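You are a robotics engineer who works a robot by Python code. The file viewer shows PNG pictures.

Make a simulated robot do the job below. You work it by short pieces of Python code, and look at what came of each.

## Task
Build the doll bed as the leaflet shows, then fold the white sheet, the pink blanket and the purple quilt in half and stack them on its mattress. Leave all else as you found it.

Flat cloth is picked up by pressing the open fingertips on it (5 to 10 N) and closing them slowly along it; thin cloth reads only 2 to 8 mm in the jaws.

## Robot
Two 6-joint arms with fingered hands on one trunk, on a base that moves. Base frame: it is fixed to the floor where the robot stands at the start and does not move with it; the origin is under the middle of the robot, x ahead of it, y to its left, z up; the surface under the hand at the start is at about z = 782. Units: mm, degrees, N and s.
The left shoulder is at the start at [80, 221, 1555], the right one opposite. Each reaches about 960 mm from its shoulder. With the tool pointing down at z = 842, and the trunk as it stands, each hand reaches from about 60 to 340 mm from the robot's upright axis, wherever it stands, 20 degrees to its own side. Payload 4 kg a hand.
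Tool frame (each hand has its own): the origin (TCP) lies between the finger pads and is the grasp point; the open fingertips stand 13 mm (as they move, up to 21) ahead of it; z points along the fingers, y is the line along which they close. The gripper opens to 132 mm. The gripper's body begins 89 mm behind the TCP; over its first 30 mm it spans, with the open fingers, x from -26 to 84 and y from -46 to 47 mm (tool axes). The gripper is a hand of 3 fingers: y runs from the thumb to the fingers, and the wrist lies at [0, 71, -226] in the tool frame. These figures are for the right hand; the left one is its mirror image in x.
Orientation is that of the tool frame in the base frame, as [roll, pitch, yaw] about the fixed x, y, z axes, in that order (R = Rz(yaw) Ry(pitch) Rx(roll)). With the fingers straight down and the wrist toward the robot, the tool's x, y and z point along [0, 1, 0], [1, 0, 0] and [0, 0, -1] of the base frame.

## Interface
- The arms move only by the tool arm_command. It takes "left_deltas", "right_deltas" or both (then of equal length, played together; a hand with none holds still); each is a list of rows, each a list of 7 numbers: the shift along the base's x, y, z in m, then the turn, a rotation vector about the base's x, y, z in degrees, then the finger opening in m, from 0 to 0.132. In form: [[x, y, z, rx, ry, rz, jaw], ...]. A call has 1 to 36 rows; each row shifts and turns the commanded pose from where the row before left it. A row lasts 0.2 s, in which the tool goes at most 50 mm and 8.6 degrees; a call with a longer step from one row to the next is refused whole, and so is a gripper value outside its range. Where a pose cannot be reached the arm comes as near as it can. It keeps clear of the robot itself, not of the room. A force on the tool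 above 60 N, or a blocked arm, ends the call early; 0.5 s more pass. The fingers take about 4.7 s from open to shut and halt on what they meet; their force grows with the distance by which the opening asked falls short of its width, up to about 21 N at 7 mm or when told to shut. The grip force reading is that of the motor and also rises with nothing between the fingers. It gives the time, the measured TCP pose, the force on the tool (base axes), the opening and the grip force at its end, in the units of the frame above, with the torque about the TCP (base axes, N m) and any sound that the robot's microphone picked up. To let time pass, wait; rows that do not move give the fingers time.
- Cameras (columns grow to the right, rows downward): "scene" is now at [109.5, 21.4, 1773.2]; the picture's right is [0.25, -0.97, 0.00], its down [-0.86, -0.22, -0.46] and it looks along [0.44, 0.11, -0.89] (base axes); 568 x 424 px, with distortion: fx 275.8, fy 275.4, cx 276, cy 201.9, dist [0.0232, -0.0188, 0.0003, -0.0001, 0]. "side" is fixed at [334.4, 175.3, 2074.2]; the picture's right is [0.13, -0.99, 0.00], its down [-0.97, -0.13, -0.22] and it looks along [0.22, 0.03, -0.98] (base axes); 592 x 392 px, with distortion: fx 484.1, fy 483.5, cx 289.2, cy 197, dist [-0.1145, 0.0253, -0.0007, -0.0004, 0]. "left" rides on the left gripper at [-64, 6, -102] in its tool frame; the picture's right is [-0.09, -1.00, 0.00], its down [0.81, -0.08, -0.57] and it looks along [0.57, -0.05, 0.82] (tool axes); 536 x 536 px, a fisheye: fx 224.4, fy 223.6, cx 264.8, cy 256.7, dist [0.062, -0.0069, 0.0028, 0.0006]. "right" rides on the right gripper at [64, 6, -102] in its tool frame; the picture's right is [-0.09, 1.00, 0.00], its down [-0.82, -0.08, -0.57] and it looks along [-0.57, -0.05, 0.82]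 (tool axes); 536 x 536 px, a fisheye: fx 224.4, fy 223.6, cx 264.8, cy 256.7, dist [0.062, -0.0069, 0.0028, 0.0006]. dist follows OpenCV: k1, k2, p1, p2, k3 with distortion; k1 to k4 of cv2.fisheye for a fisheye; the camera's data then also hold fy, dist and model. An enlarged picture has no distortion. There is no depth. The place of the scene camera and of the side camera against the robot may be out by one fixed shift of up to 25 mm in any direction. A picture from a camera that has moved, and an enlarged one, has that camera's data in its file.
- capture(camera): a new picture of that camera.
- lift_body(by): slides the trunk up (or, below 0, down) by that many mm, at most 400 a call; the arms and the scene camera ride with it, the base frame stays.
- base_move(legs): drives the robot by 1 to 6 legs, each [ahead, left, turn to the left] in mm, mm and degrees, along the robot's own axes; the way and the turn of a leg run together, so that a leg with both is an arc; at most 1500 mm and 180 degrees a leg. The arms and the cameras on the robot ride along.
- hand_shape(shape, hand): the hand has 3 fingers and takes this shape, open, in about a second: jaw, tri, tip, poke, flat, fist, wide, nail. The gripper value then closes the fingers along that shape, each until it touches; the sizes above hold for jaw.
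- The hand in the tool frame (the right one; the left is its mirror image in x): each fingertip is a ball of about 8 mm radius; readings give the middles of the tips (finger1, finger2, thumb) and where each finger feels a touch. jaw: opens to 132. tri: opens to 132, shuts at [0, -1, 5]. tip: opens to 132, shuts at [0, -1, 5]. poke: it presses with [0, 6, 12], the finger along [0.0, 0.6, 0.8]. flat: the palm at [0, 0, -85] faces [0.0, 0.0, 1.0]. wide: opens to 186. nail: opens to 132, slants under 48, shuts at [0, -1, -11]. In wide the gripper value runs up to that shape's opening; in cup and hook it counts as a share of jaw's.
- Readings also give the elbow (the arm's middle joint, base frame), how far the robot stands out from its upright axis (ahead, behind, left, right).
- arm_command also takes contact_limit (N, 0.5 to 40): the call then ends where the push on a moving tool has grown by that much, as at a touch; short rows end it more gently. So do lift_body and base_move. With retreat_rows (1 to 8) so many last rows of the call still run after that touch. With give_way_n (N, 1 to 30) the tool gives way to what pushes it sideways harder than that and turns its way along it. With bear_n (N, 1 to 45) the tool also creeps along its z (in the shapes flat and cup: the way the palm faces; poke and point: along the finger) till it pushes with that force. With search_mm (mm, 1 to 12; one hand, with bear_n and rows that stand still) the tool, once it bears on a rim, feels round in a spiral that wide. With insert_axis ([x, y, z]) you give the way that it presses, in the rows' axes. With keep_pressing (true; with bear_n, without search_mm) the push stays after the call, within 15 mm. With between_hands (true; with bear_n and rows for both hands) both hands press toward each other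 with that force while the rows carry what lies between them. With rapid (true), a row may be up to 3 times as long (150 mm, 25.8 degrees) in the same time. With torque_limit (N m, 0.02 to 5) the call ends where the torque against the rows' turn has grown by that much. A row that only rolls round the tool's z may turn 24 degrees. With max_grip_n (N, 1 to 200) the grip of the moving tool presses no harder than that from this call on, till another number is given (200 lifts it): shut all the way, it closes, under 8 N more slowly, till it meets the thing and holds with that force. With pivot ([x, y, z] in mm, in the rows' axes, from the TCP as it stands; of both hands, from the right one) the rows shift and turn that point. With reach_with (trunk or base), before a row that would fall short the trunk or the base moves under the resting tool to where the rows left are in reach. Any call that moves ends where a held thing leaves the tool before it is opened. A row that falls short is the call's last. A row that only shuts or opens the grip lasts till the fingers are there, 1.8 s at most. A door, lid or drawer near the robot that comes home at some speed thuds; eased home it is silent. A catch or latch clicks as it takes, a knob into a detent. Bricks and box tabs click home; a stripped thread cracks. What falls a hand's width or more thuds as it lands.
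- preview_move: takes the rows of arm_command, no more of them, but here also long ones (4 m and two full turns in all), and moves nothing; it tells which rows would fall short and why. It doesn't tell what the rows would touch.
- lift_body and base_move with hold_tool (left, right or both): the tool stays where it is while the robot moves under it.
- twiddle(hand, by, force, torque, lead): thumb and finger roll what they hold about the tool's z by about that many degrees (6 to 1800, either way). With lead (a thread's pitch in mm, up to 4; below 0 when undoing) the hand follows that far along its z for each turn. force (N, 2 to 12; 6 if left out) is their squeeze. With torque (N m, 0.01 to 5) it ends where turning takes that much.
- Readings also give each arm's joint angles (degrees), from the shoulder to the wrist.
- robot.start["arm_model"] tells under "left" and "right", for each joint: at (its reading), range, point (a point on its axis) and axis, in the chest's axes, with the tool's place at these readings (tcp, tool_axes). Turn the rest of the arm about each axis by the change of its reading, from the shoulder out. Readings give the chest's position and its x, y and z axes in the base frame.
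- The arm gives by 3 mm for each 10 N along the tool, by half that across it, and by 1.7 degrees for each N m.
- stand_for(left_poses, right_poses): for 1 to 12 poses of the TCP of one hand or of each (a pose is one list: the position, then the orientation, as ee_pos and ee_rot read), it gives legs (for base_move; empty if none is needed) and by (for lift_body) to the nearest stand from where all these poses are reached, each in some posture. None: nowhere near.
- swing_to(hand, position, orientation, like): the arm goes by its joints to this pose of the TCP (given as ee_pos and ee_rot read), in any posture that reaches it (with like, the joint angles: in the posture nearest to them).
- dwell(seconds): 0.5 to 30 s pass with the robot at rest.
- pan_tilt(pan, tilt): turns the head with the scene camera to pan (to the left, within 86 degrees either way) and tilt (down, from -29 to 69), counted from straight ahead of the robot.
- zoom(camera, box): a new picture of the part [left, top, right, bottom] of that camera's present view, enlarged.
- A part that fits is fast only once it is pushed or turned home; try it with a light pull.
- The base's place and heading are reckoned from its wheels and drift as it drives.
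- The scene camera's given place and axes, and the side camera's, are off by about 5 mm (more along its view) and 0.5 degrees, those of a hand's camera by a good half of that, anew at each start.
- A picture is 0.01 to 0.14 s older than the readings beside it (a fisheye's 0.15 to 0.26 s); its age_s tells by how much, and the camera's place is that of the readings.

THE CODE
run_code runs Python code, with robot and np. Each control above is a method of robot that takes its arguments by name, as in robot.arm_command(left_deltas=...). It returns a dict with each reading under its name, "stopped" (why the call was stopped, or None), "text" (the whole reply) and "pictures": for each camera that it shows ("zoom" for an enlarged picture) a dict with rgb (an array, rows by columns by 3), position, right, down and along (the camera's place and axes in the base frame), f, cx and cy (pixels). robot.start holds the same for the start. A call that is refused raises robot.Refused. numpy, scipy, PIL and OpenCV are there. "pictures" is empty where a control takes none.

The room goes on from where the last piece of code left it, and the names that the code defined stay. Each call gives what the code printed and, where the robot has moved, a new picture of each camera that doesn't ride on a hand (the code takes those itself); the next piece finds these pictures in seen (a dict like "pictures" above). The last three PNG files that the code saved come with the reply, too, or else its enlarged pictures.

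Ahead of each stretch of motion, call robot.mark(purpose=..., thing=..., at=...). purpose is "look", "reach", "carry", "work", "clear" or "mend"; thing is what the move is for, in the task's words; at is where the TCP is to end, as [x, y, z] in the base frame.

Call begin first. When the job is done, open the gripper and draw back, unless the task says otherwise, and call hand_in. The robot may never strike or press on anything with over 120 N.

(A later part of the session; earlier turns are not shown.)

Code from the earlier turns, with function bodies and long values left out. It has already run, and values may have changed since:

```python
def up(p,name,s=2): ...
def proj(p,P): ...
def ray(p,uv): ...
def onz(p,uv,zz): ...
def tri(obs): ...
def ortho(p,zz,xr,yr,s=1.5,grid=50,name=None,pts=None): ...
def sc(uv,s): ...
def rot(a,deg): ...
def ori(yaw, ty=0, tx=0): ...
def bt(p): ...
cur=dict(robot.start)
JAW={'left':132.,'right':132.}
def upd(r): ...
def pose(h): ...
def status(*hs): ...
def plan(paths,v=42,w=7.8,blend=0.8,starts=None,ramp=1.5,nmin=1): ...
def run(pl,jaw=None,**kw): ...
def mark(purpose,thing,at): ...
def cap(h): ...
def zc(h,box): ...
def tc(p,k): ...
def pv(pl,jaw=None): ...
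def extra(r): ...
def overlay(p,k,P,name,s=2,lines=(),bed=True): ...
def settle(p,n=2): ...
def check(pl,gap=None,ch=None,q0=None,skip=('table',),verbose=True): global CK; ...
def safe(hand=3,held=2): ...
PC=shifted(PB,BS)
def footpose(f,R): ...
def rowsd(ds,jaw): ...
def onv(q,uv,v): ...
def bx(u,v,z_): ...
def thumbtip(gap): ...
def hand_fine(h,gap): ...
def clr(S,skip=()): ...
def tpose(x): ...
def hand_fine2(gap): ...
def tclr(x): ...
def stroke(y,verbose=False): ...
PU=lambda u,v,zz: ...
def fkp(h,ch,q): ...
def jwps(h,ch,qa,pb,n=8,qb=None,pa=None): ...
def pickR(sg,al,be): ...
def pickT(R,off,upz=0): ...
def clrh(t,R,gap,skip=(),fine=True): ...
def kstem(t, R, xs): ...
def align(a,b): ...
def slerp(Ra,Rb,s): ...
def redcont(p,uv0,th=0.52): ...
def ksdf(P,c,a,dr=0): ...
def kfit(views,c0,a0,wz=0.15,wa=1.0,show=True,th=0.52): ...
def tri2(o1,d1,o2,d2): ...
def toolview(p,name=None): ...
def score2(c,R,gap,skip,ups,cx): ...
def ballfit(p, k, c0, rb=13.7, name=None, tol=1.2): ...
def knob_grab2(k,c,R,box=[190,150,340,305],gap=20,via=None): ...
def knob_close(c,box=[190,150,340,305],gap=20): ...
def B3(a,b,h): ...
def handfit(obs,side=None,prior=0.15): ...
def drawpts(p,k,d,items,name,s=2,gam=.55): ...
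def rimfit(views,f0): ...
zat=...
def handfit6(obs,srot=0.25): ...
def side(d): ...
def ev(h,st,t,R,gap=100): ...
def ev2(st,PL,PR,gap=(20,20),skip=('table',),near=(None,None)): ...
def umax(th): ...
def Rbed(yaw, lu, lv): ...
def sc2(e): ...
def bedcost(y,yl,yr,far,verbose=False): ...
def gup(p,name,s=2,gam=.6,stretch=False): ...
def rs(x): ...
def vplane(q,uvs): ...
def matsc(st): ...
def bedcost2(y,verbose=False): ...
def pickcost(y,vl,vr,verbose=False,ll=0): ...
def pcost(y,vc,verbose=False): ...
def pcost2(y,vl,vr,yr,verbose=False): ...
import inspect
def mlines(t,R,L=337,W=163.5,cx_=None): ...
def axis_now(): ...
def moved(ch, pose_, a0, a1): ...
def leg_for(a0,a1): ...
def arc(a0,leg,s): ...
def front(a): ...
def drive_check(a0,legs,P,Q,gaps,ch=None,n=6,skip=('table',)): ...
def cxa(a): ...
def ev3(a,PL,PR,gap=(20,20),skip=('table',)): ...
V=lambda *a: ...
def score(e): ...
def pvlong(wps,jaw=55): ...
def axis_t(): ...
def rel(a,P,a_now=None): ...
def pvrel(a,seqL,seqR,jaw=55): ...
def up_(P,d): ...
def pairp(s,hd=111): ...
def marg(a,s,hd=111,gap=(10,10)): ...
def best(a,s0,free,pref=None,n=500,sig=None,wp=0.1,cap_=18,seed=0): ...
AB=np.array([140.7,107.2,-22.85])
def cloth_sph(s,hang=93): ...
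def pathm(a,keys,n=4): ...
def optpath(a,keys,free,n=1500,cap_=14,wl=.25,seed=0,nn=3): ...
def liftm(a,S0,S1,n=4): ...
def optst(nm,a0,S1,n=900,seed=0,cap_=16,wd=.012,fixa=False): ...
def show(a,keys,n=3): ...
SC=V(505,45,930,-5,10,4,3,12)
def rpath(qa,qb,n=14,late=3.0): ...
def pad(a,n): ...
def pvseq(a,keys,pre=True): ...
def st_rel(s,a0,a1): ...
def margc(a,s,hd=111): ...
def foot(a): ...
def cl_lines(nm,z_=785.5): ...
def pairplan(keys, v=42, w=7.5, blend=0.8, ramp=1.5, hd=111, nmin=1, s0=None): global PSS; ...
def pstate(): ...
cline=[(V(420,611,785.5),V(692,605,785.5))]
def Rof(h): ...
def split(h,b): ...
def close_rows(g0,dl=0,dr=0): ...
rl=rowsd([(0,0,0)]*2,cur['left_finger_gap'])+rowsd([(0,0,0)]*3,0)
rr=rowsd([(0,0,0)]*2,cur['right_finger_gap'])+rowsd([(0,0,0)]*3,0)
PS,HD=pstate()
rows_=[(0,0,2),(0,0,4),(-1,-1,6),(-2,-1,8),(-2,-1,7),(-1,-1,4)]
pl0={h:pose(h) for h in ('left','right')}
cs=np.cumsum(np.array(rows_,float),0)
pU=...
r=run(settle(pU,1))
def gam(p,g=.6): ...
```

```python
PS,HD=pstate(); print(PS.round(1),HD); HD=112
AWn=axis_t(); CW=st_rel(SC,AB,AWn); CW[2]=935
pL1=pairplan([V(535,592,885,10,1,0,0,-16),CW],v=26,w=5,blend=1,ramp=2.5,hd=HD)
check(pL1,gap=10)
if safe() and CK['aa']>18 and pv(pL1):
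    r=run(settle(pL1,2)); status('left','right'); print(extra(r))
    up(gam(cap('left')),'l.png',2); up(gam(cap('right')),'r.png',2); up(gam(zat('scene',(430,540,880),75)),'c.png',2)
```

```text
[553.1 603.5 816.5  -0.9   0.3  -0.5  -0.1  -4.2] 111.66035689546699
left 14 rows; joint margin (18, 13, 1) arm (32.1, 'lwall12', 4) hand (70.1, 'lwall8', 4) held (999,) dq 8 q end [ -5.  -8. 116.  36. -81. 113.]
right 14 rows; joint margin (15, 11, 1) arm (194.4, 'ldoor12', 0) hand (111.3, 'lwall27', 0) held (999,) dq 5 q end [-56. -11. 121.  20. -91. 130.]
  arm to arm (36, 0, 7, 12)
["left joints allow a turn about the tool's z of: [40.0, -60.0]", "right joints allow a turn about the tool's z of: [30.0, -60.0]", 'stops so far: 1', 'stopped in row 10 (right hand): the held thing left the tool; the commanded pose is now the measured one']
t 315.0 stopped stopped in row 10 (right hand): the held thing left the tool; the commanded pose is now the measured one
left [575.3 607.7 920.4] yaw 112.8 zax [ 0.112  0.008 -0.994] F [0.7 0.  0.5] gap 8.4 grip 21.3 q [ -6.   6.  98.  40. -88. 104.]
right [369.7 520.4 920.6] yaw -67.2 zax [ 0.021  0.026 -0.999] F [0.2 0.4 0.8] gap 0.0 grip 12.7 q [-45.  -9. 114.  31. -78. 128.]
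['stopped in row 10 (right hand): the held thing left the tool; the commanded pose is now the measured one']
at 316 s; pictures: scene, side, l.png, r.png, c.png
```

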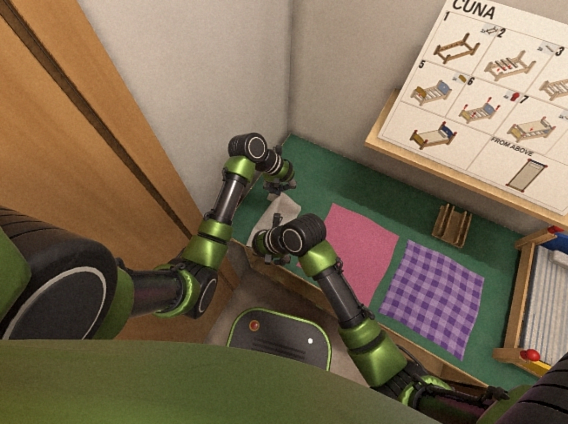

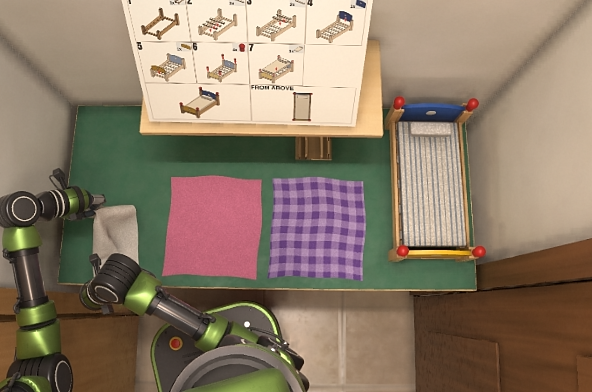

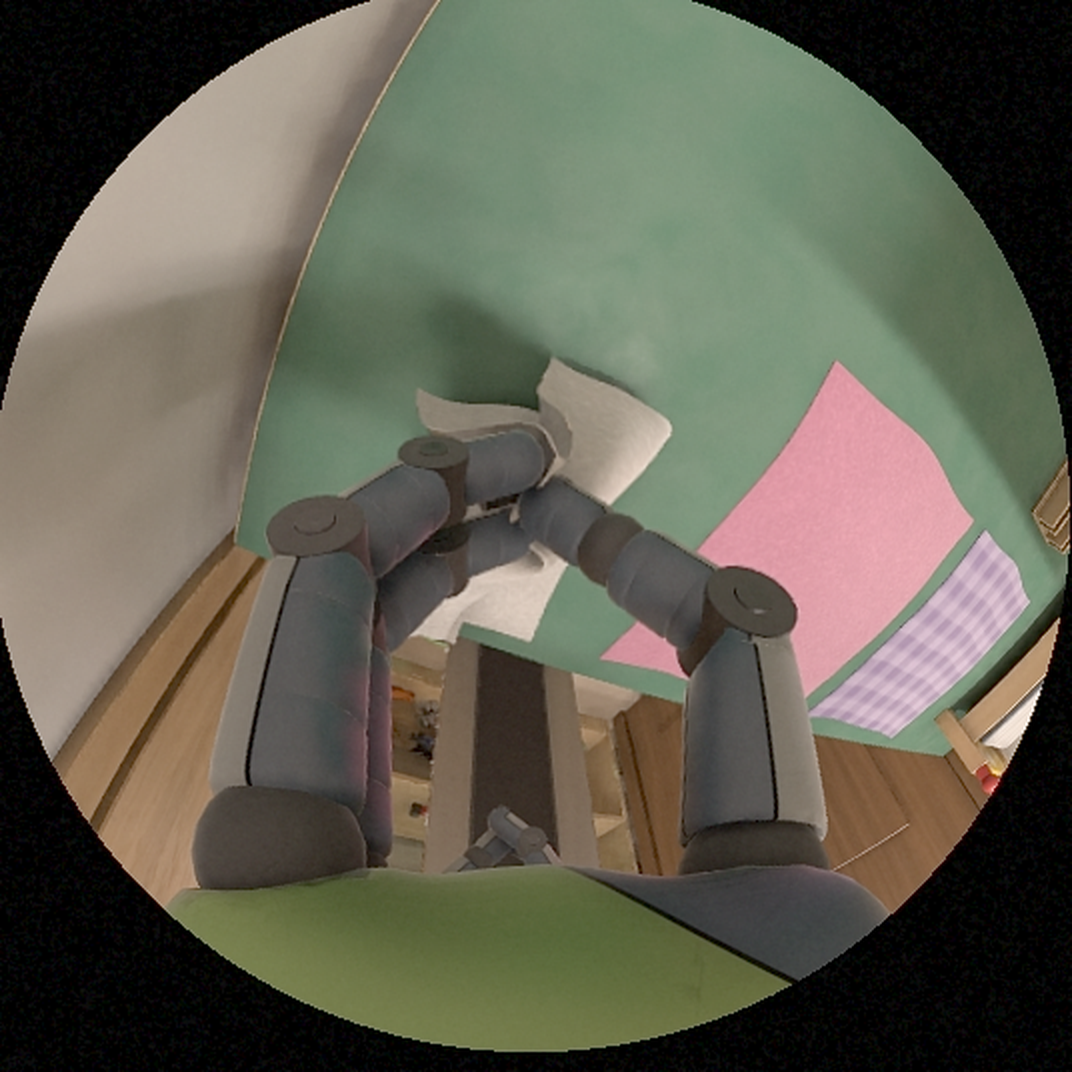

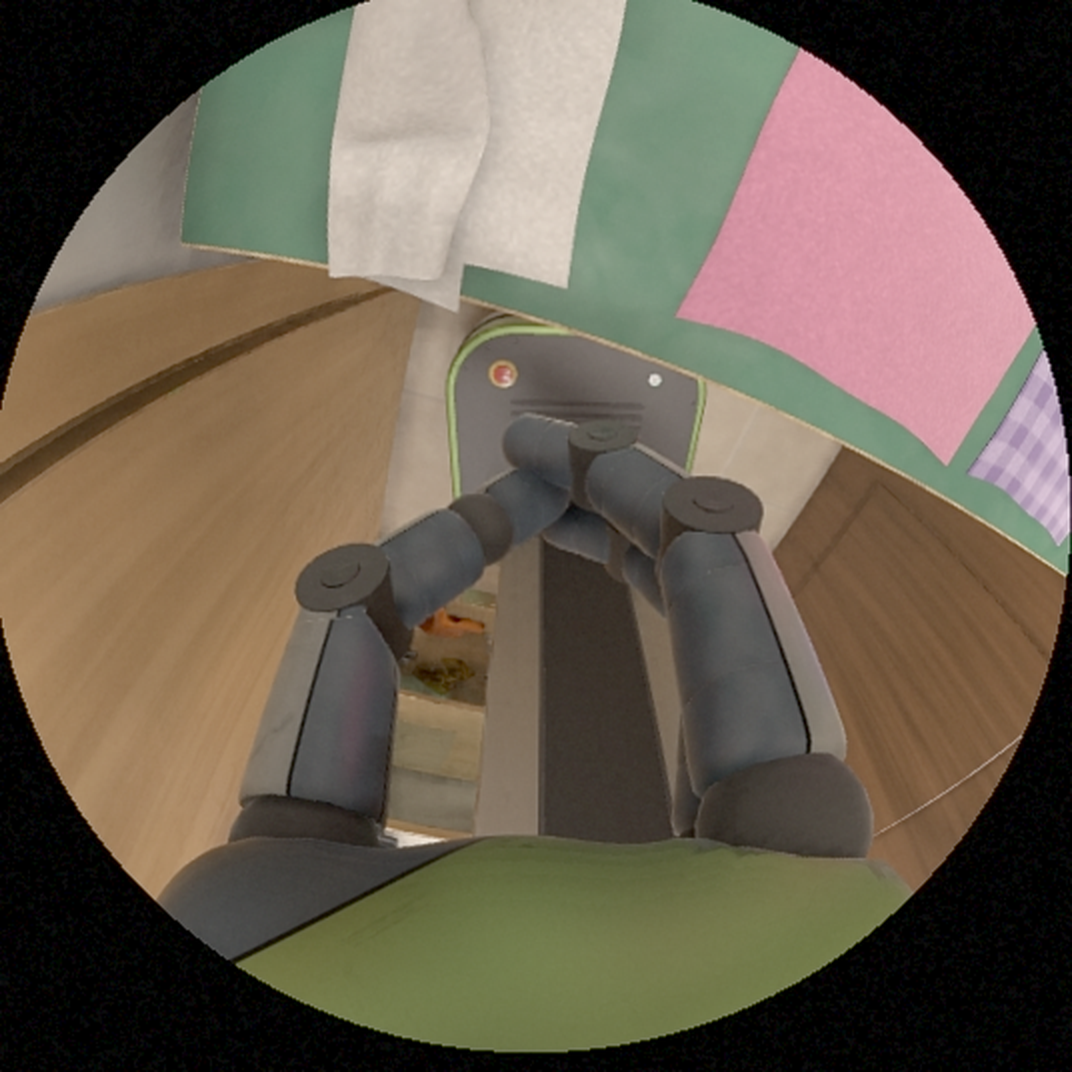

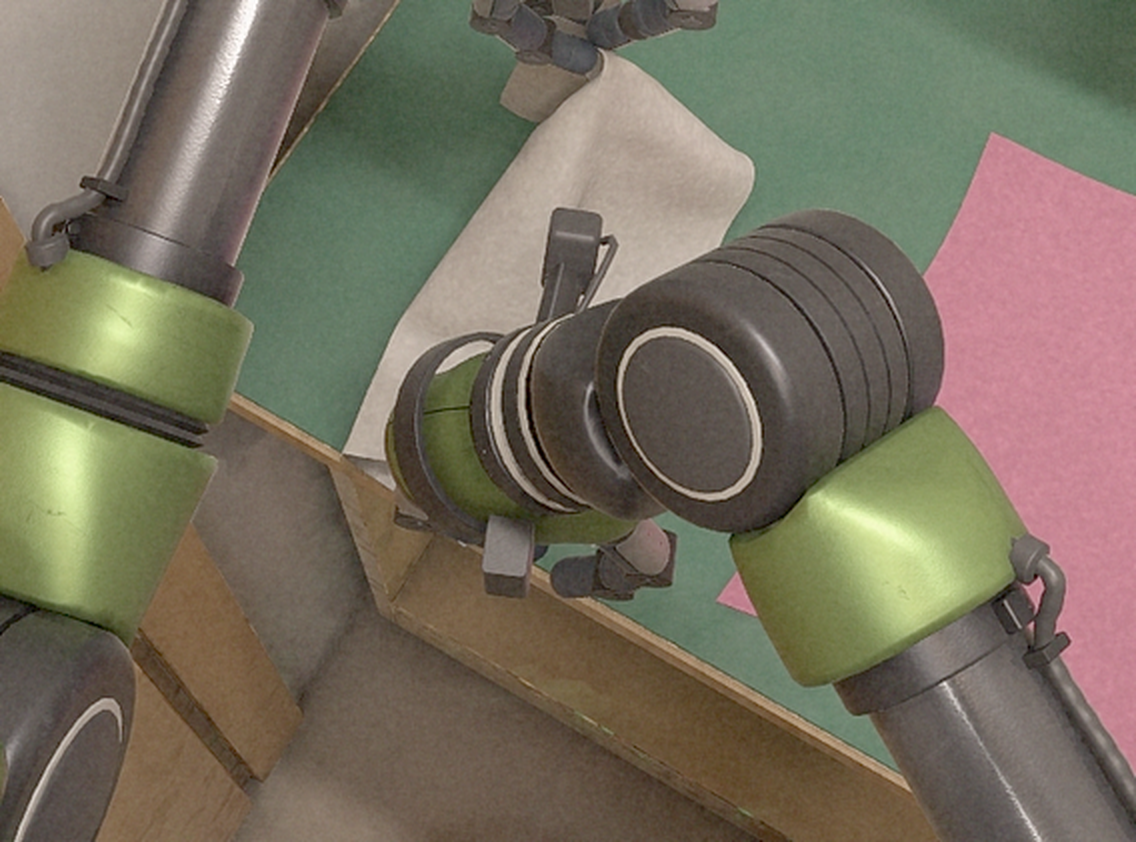

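```python
pz=zat('side',(490,600,800),55); up(gam(pz,.9),'s.png',2)
pr_=cap('right'); pl_=cap('left')
ortho(tc(gam(pr_,.8),'R'),786,(360,600),(480,720),4,20,'r.png')
up(gam(zc('left',[180,160,360,340]),.8),'l.png',2)
```

```text
at 316 s; pictures: s.png, r.png, l.png
```

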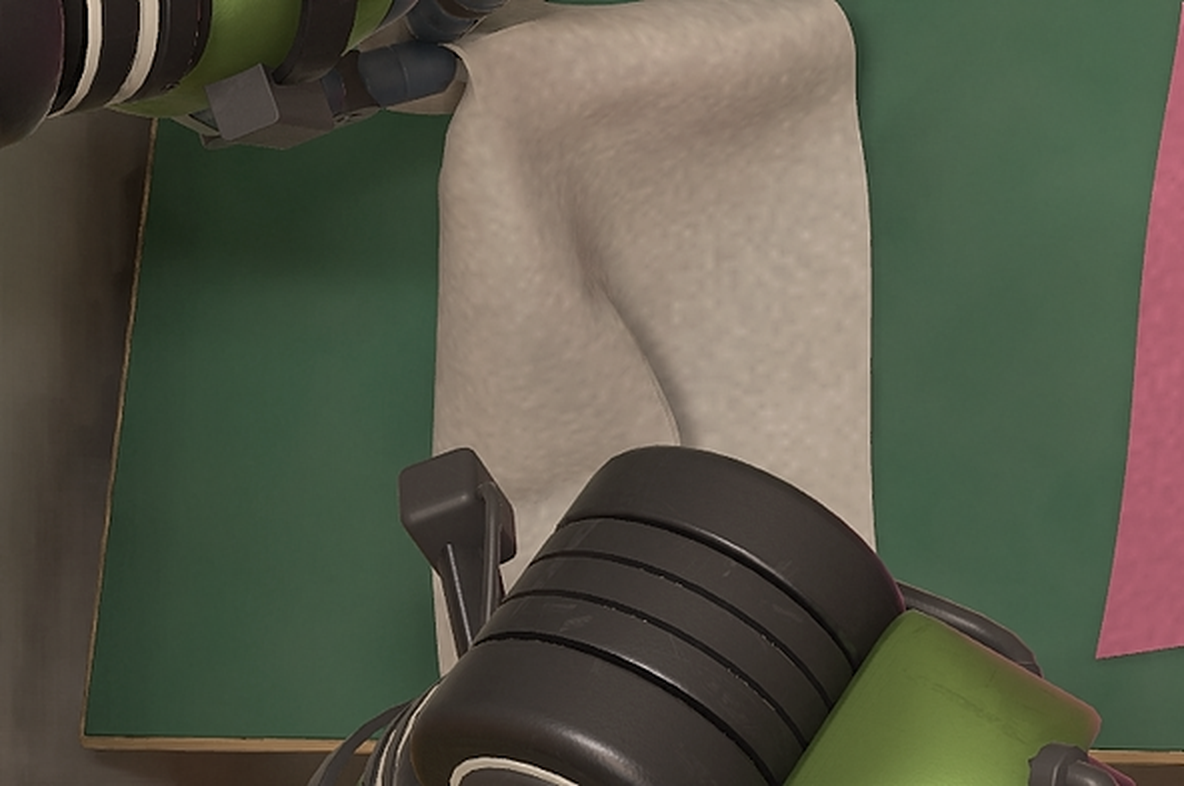

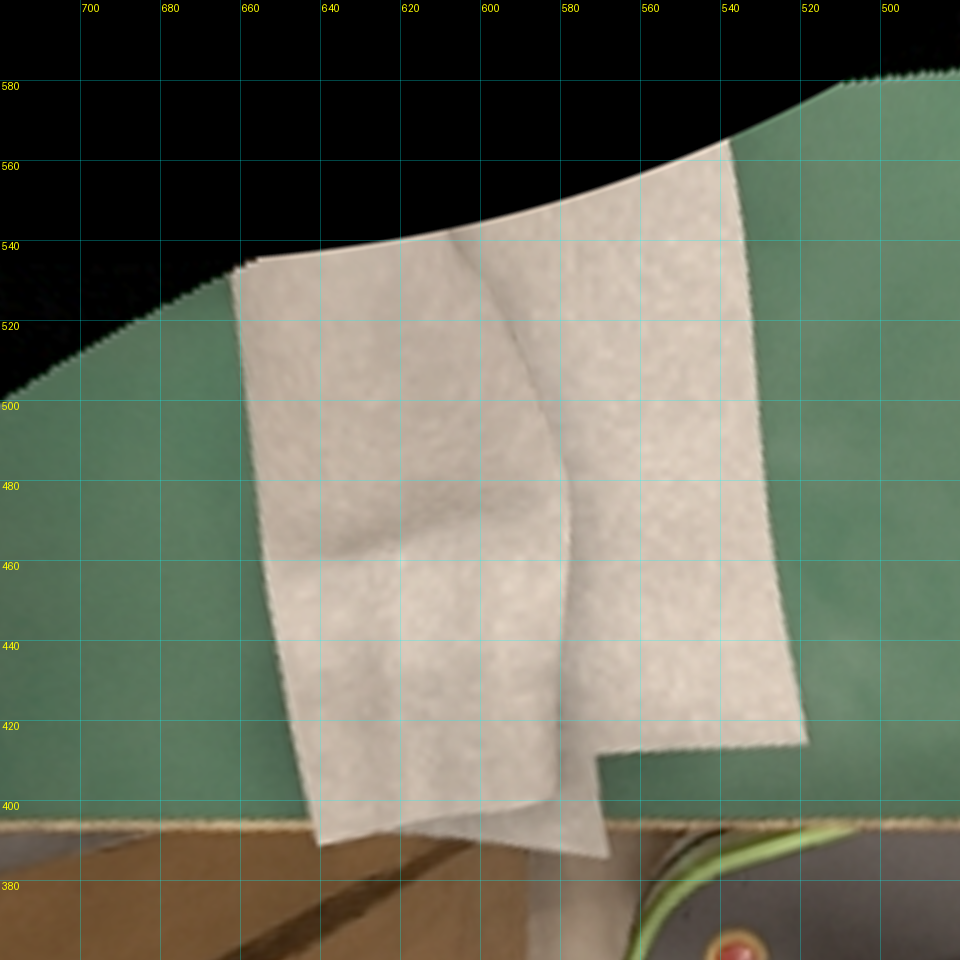

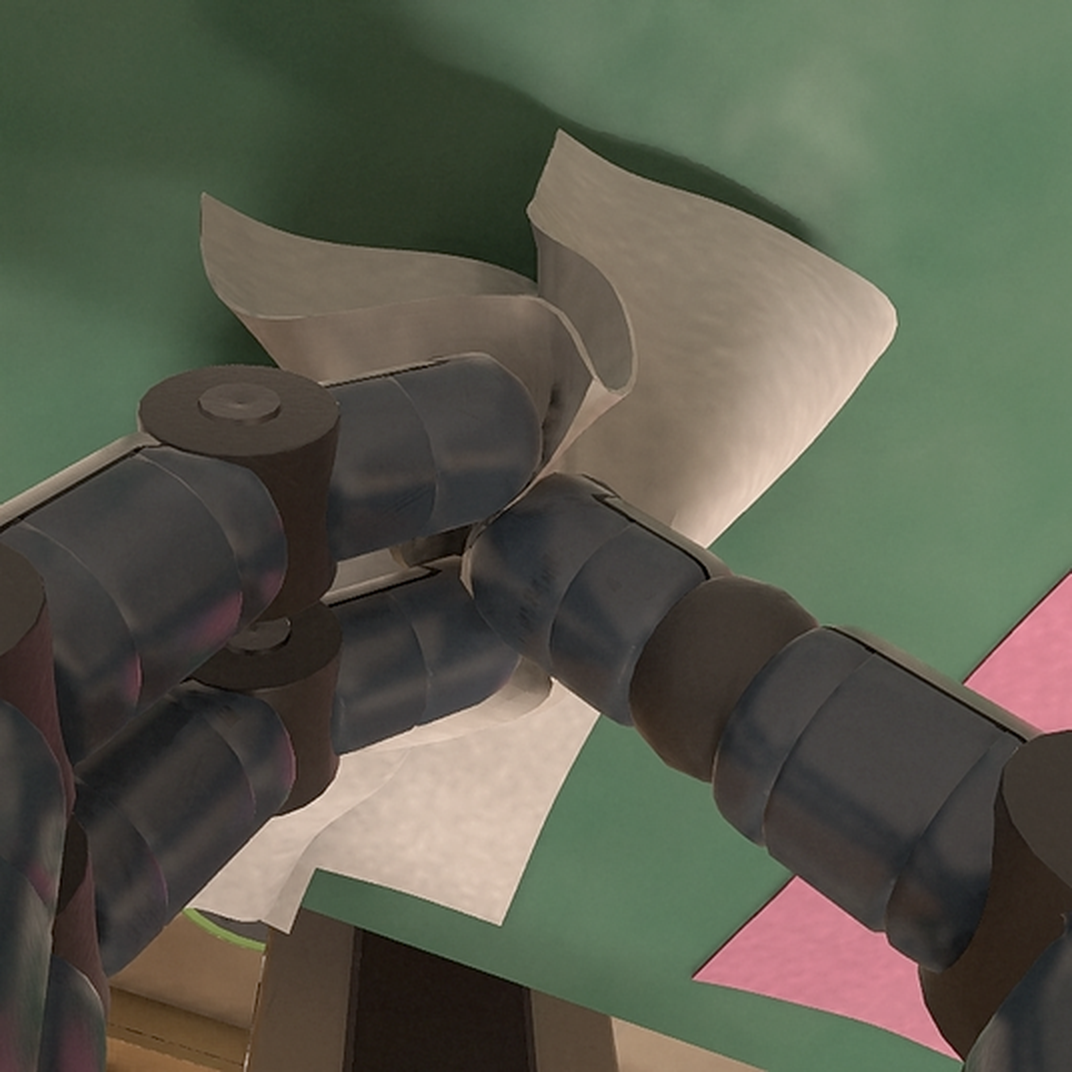

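```python
zr=zc('right',[150,40,310,200]); zl=zc('left',[195,265,285,345])
up(gam(zr,1.0),'r.png',2); up(gam(zl,1.0),'l.png',2)
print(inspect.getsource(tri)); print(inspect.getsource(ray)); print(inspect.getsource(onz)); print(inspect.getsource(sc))
import linecache
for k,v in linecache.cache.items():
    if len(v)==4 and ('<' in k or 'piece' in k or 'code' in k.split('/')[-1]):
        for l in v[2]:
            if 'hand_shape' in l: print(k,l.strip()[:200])
```

```text
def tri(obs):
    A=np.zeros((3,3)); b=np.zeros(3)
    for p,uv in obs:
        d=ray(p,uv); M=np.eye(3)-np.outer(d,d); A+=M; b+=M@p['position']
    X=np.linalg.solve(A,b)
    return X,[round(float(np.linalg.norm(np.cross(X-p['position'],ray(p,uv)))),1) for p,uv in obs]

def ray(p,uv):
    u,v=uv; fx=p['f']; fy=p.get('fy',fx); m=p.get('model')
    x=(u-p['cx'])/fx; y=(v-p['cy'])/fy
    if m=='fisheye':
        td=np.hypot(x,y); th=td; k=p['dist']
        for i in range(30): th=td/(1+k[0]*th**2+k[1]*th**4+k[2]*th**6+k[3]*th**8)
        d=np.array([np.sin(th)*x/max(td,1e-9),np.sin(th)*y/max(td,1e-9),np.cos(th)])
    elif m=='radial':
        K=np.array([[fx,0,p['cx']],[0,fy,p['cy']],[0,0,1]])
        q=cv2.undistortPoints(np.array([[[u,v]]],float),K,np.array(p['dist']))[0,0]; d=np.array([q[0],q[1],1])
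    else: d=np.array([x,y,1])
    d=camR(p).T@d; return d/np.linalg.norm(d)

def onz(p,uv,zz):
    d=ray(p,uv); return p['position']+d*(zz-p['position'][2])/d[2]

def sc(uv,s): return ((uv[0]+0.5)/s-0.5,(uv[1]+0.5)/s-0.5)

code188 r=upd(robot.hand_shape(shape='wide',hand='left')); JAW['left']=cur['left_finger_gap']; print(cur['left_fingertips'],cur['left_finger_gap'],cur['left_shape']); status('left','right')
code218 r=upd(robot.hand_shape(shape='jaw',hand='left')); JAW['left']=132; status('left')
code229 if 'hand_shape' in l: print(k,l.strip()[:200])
at 316 s; pictures: r.png, l.png
```

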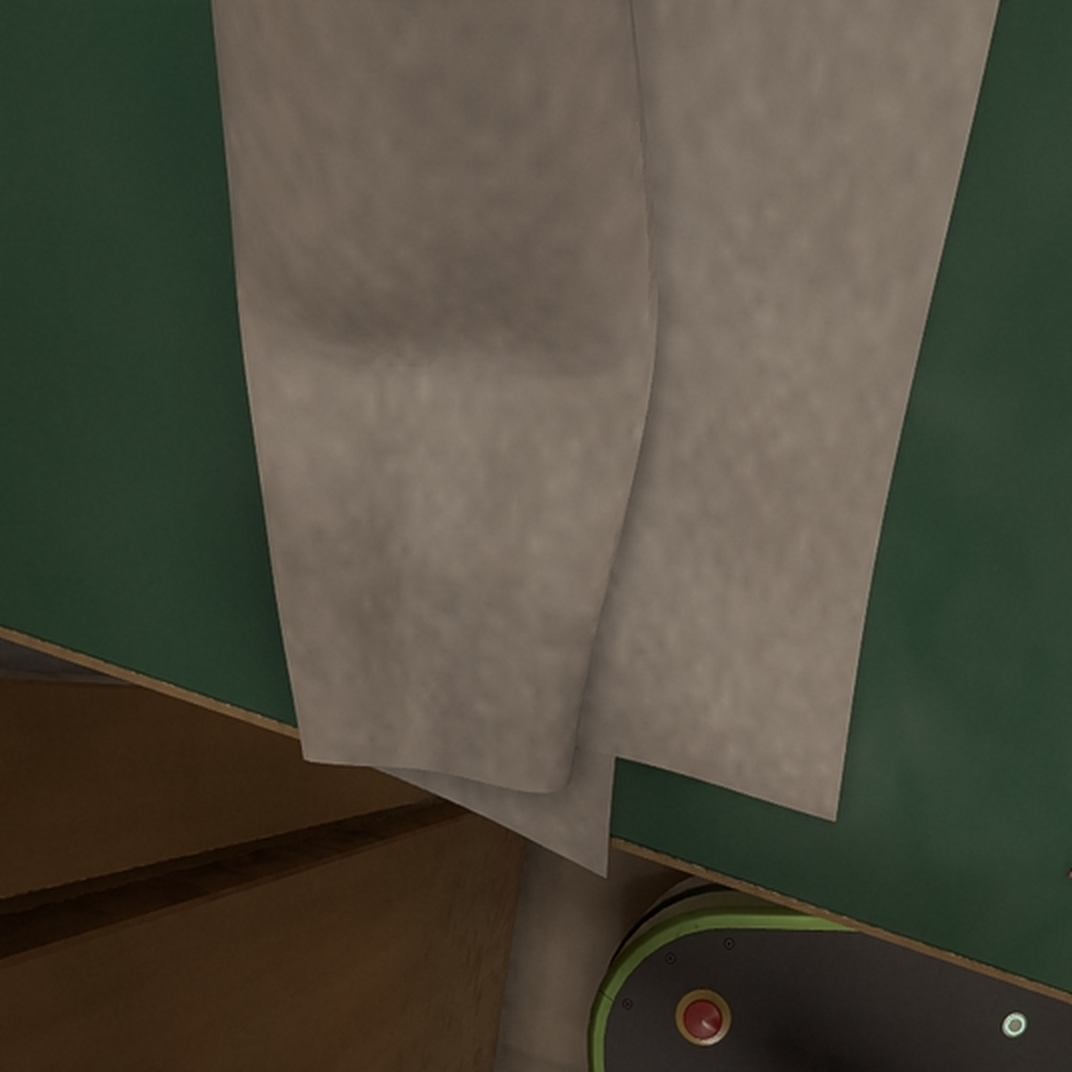

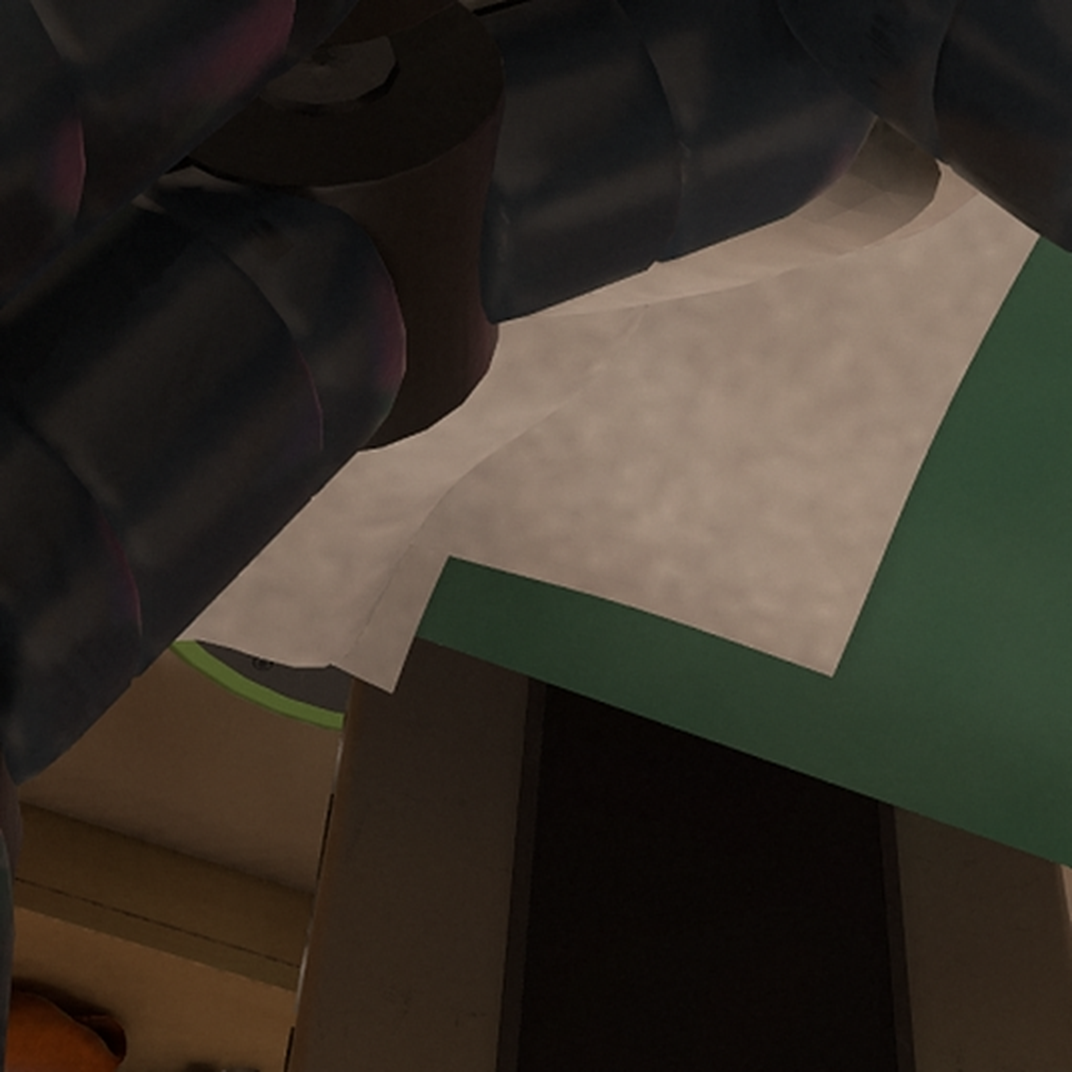

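```python
qr,ql=tc(zr,'R'),tc(zl,'L')
for nm,a,b in (('NR corner',(837,821),(833,676)),('NL corner',(607,878),(392,693)),('pleat end',(560,793),(327,666)),('cross',(615,756),(449,556))):
    print(nm,*tri([(qr,sc(a,2)),(ql,sc(b,2))]))
print(onz(qr,sc((303,760),2),790),onz(qr,sc((657,310),2),795),onz(qr,sc((600,630),2),795))
print(pose('left')[0],pose('right')[0])
```

```text
NR corner [414.13316105 517.44265332 786.94630222] [0.2, 0.2]
NL corner [385.22267712 567.4591929  786.10263337] [0.3, 0.3]
pleat end [401.20827328 580.0731135  801.03186423] [1.3, 1.3]
cross [411.14973255 570.89944285 787.25103929] [0.3, 0.3]
[389.20341582 638.73175116 790.        ] [481.08197932 576.90601792 795.        ] [432.91087436 577.35141708 795.        ]
[575.30277848 607.71685699 920.4       ] [369.72620872 520.40475037 920.6       ]
at 316 s; pictures: none, as the robot has not moved
```

```python
mark('mend','white sheet',(432,592,802))
Rr=ori(-88)
pR=plan({'right':[(V(418,578,868),Rr),(V(431,591,823),Rr)]},v=16,w=4,ramp=2)
check(pR,gap=44)
if safe() and pv(pR,{'right':44}):
    r=run(settle(pR,2),jaw={'right':44}); status('left','right'); print(extra(r)); print(cur['right_fingertips'])
    zr2=zc('right',[170,130,360,320]); up(gam(zr2,.8),'r.png',2); pr2=cap('right'); up(gam(pr2,.8),'r2.png',2); zl2=zc('left',[175,255,295,375]); up(gam(zl2,.8),'l.png',2)
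```

```text
right 11 rows; joint margin (18, 0, 1) arm (186.0, 'ldoor12', 10) hand (108.7, 'ldoor27', 10) held (999,) dq 4 q end [-44.   4.  84.  24. -55. 141.]
  arm to arm (38, 0, 7, 15)
["right joints allow a turn about the tool's z of: [20.0, -70.0]", 'stops so far: 1']
t 318.9 stopped None
left [575.6 608.1 920.2] yaw 112.8 zax [ 0.11   0.007 -0.994] F [0.5 0.2 0.4] gap 8.4 grip 21.2 q [ -6.   6.  98.  40. -88. 104.]
right [431.3 591.2 822.9] yaw -87.9 zax [ 0. -0. -1.] F [-0.1  0.1  0.8] gap 44.3 grip 0.0 q [-45.   3.  85.  24. -55. 141.]
['left_mean force: [0.47, 0.09, 0.27]', 'right_mean force: [0.01, 0.11, 0.85]']
[[11.9, 29.8, 5.0], [-12.1, 30.2, 4.9], [-0.5, -30.8, 3.4]]
at 319 s; pictures: scene, side, r.png, r2.png, l.png
```

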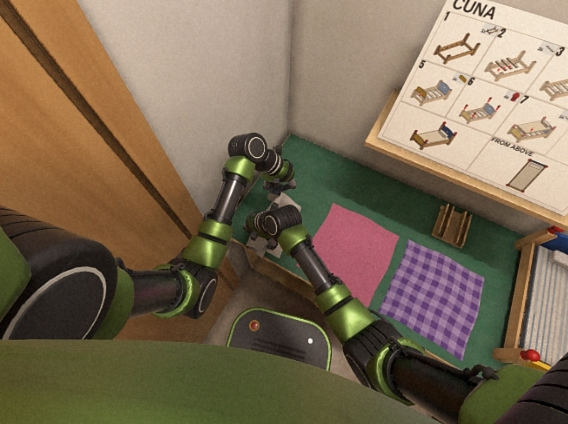

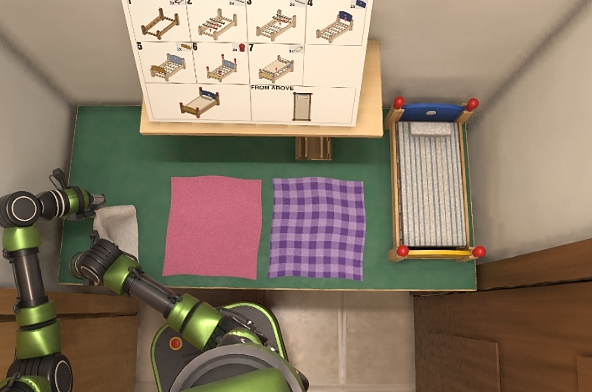

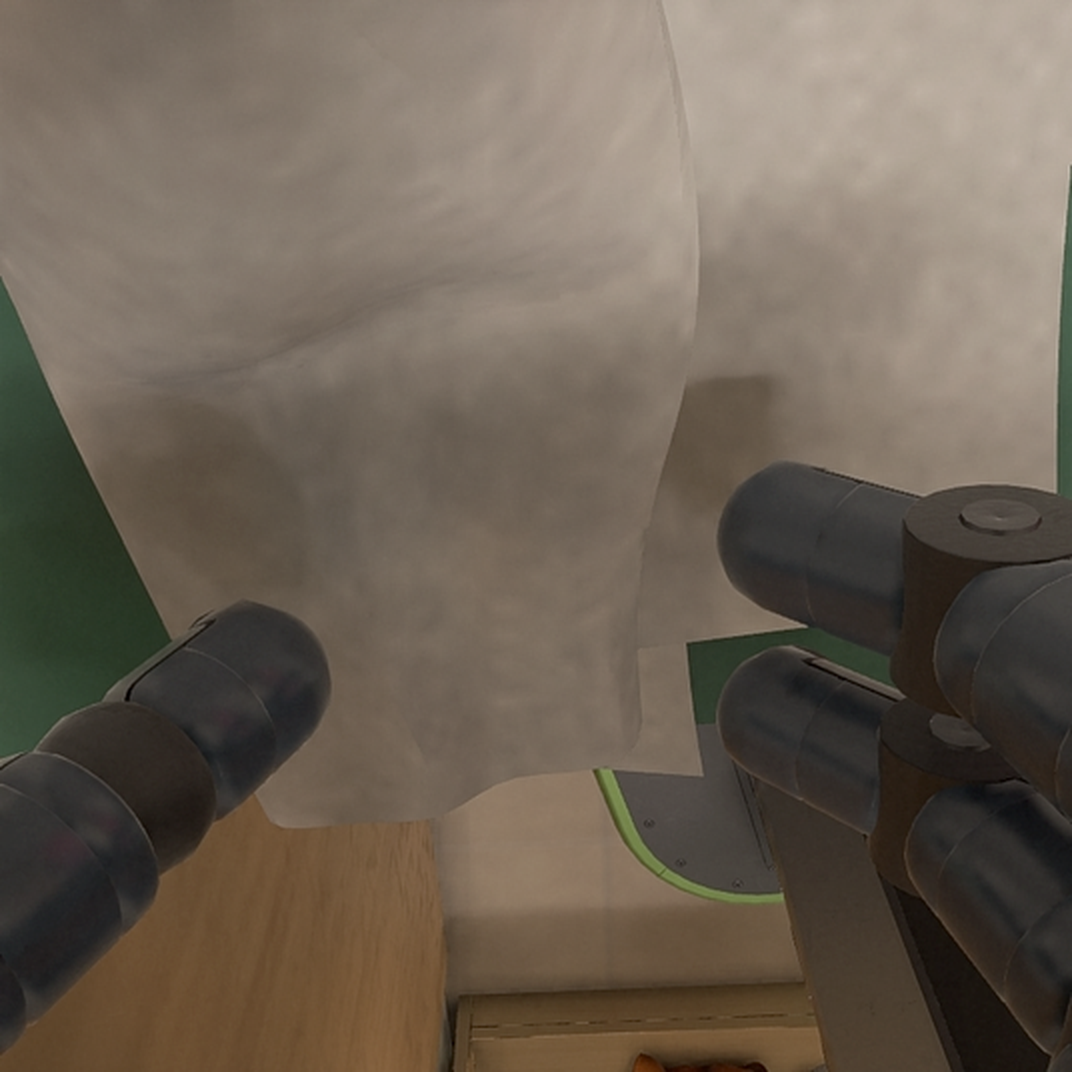

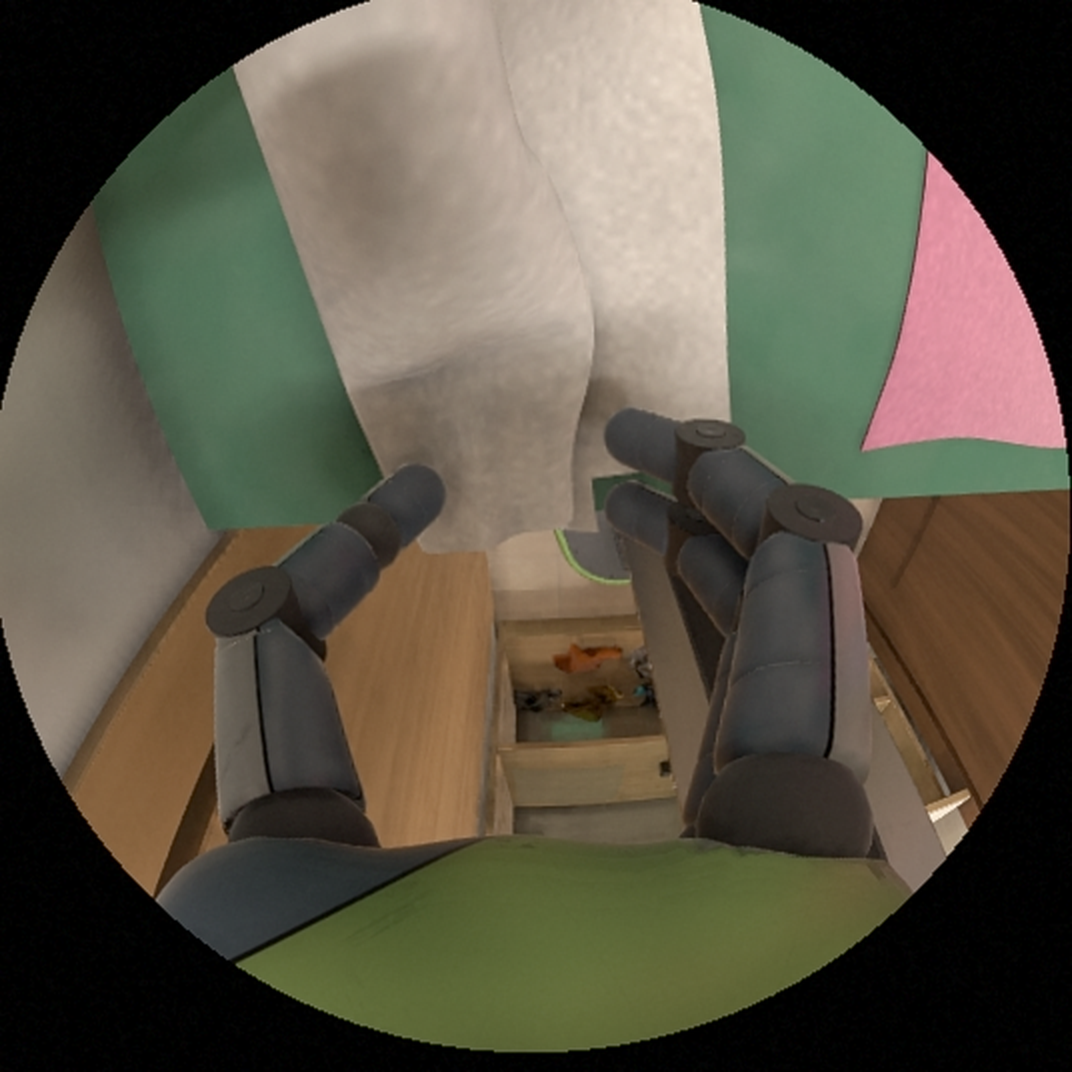

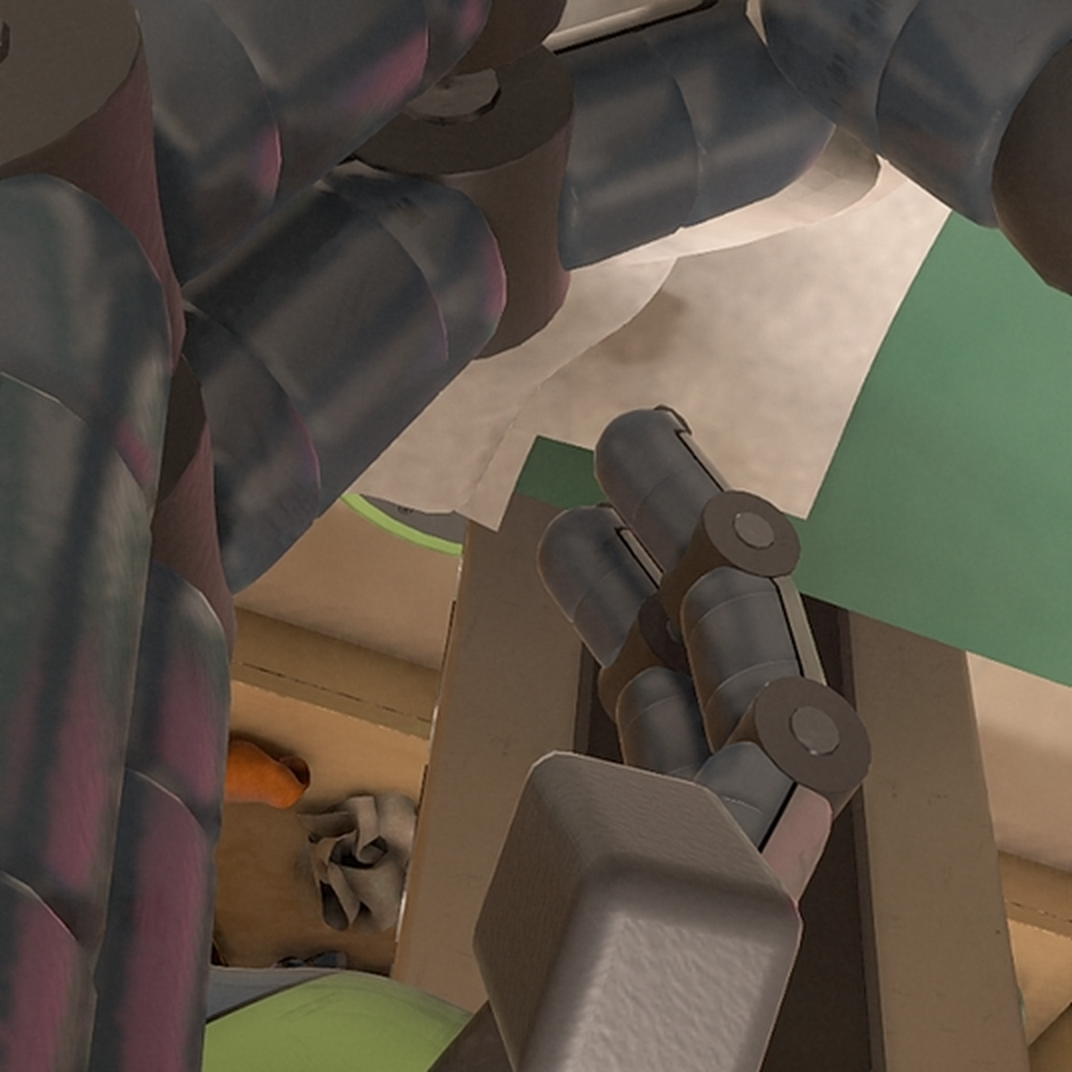

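```python
def curve3(q1,c1,q2,c2,z0=780,z1=830):
    c1=np.array(c1,float); D=np.vstack([np.linspace(a,b,30) for a,b in zip(c1[:-1],c1[1:])]); D=(D+.5)/2-.5
    for p in c2:
        best_=min(((np.linalg.norm(D-proj(q1,onz(q2,sc(p,2),zz)),axis=1).min(),zz) for zz in np.arange(z0,z1,.5)))
        print(p,onz(q2,sc(p,2),best_[1]).round(1),round(best_[0],1))
qr2=tc(zr2,'R')
print(tri([(qr,sc((607,878),2)),(qr2,sc((703,776),2))]), tri([(qr,sc((615,756),2)),(qr2,sc((688,643),2))]))
curve3(qr,[(303,760),(370,767),(440,770),(500,786),(555,793),(572,775)],qr2,[(283,827),(360,824),(440,818),(480,795),(520,777),(600,768),(630,755)])
print('right edge')
curve3(qr,[(572,775),(580,715),(600,620),(625,520),(648,410),(657,310),(645,170),(632,0)],qr2,[(640,720),(638,620),(647,520),(668,440),(690,360),(699,250)])
```

```text
(array([385.28586407, 566.93551629, 784.41772329]), [0.6, 0.6]) (array([411.49219328, 570.22875237, 785.89084649]), [0.7, 0.7])
(283, 827) [391.6 631.7 800. ] 0.5
(360, 824) [394.4 619.1 803.5] 0.5
(440, 818) [398.2 606.6 807.5] 0.2
(480, 795) [398.8 601.  803.5] 0.2
(520, 777) [398.6 595.4 799.5] 0.3
(600, 768) [400.8 583.7 801. ] 0.1
(630, 755) [402.5 579.3 800.5] 0.1
right edge
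(640, 720) [406.4 577.7 797.5] 0.1
(638, 620) [422.8 577.9 797.5] 0.2
(647, 520) [437.9 576.8 799. ] 0.4
(668, 440) [450.  574.8 804. ] 0.2
(690, 360) [460.8 573.2 810. ] 0.3
(699, 250) [472.6 573.1 815. ] 0.4
at 319 s; pictures: none, as the robot has not moved
```

```python
t,R=pose('right')
d=V(434,595.5,801.3)-t
r=upd(robot.arm_command(right_deltas=rowsd([d*f for f in (.2,.3,.25,.15,.1)]+[(0,0,0)],47),contact_limit=4)); JAW['right']=47
status('right'); print(extra(r)); up(gam(cap('right'),.8),'r0.png',2)
if not r['stopped']:
    r=upd(robot.arm_command(right_deltas=rowsd([(0,1.6,0)]*8+[(0,0,0)]*2,0))); JAW['right']=0
    status('left','right'); print(extra(r)); print(cur['right_fingertips'])
    up(gam(cap('right'),.8),'r.png',2); up(gam(zc('left',[155,235,315,395]),.8),'l.png',2)
```

```text
t 320.6 stopped None
right [433.3 595.9 801.5] yaw -87.9 zax [ 0. -0. -1.] F [ 0.2 -0.   0.7] gap 46.8 grip 0.0 q [-45.   5.  80.  25. -52. 139.]
[]
t 323.3 stopped None
left [575.6 608.1 920.2] yaw 112.8 zax [ 0.11   0.007 -0.994] F [0.2 0.1 0.2] gap 8.4 grip 21.1 q [ -6.   6.  98.  40. -88. 104.]
right [433.4 608.2 801.3] yaw -87.9 zax [ 0. -0. -1.] F [-0.3 -0.1  0.9] gap 0.0 grip 15.4 q [-46.   7.  78.  25. -51. 140.]
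['left_mean force: [0.47, 0.06, 0.23]', 'right_mean force: [0.01, -0.24, 0.91]']
[[11.8, 6.0, 6.0], [-12.0, 3.7, 7.4], [0.1, -9.8, 5.1]]
at 323 s; pictures: scene, side, r0.png, r.png, l.png
```

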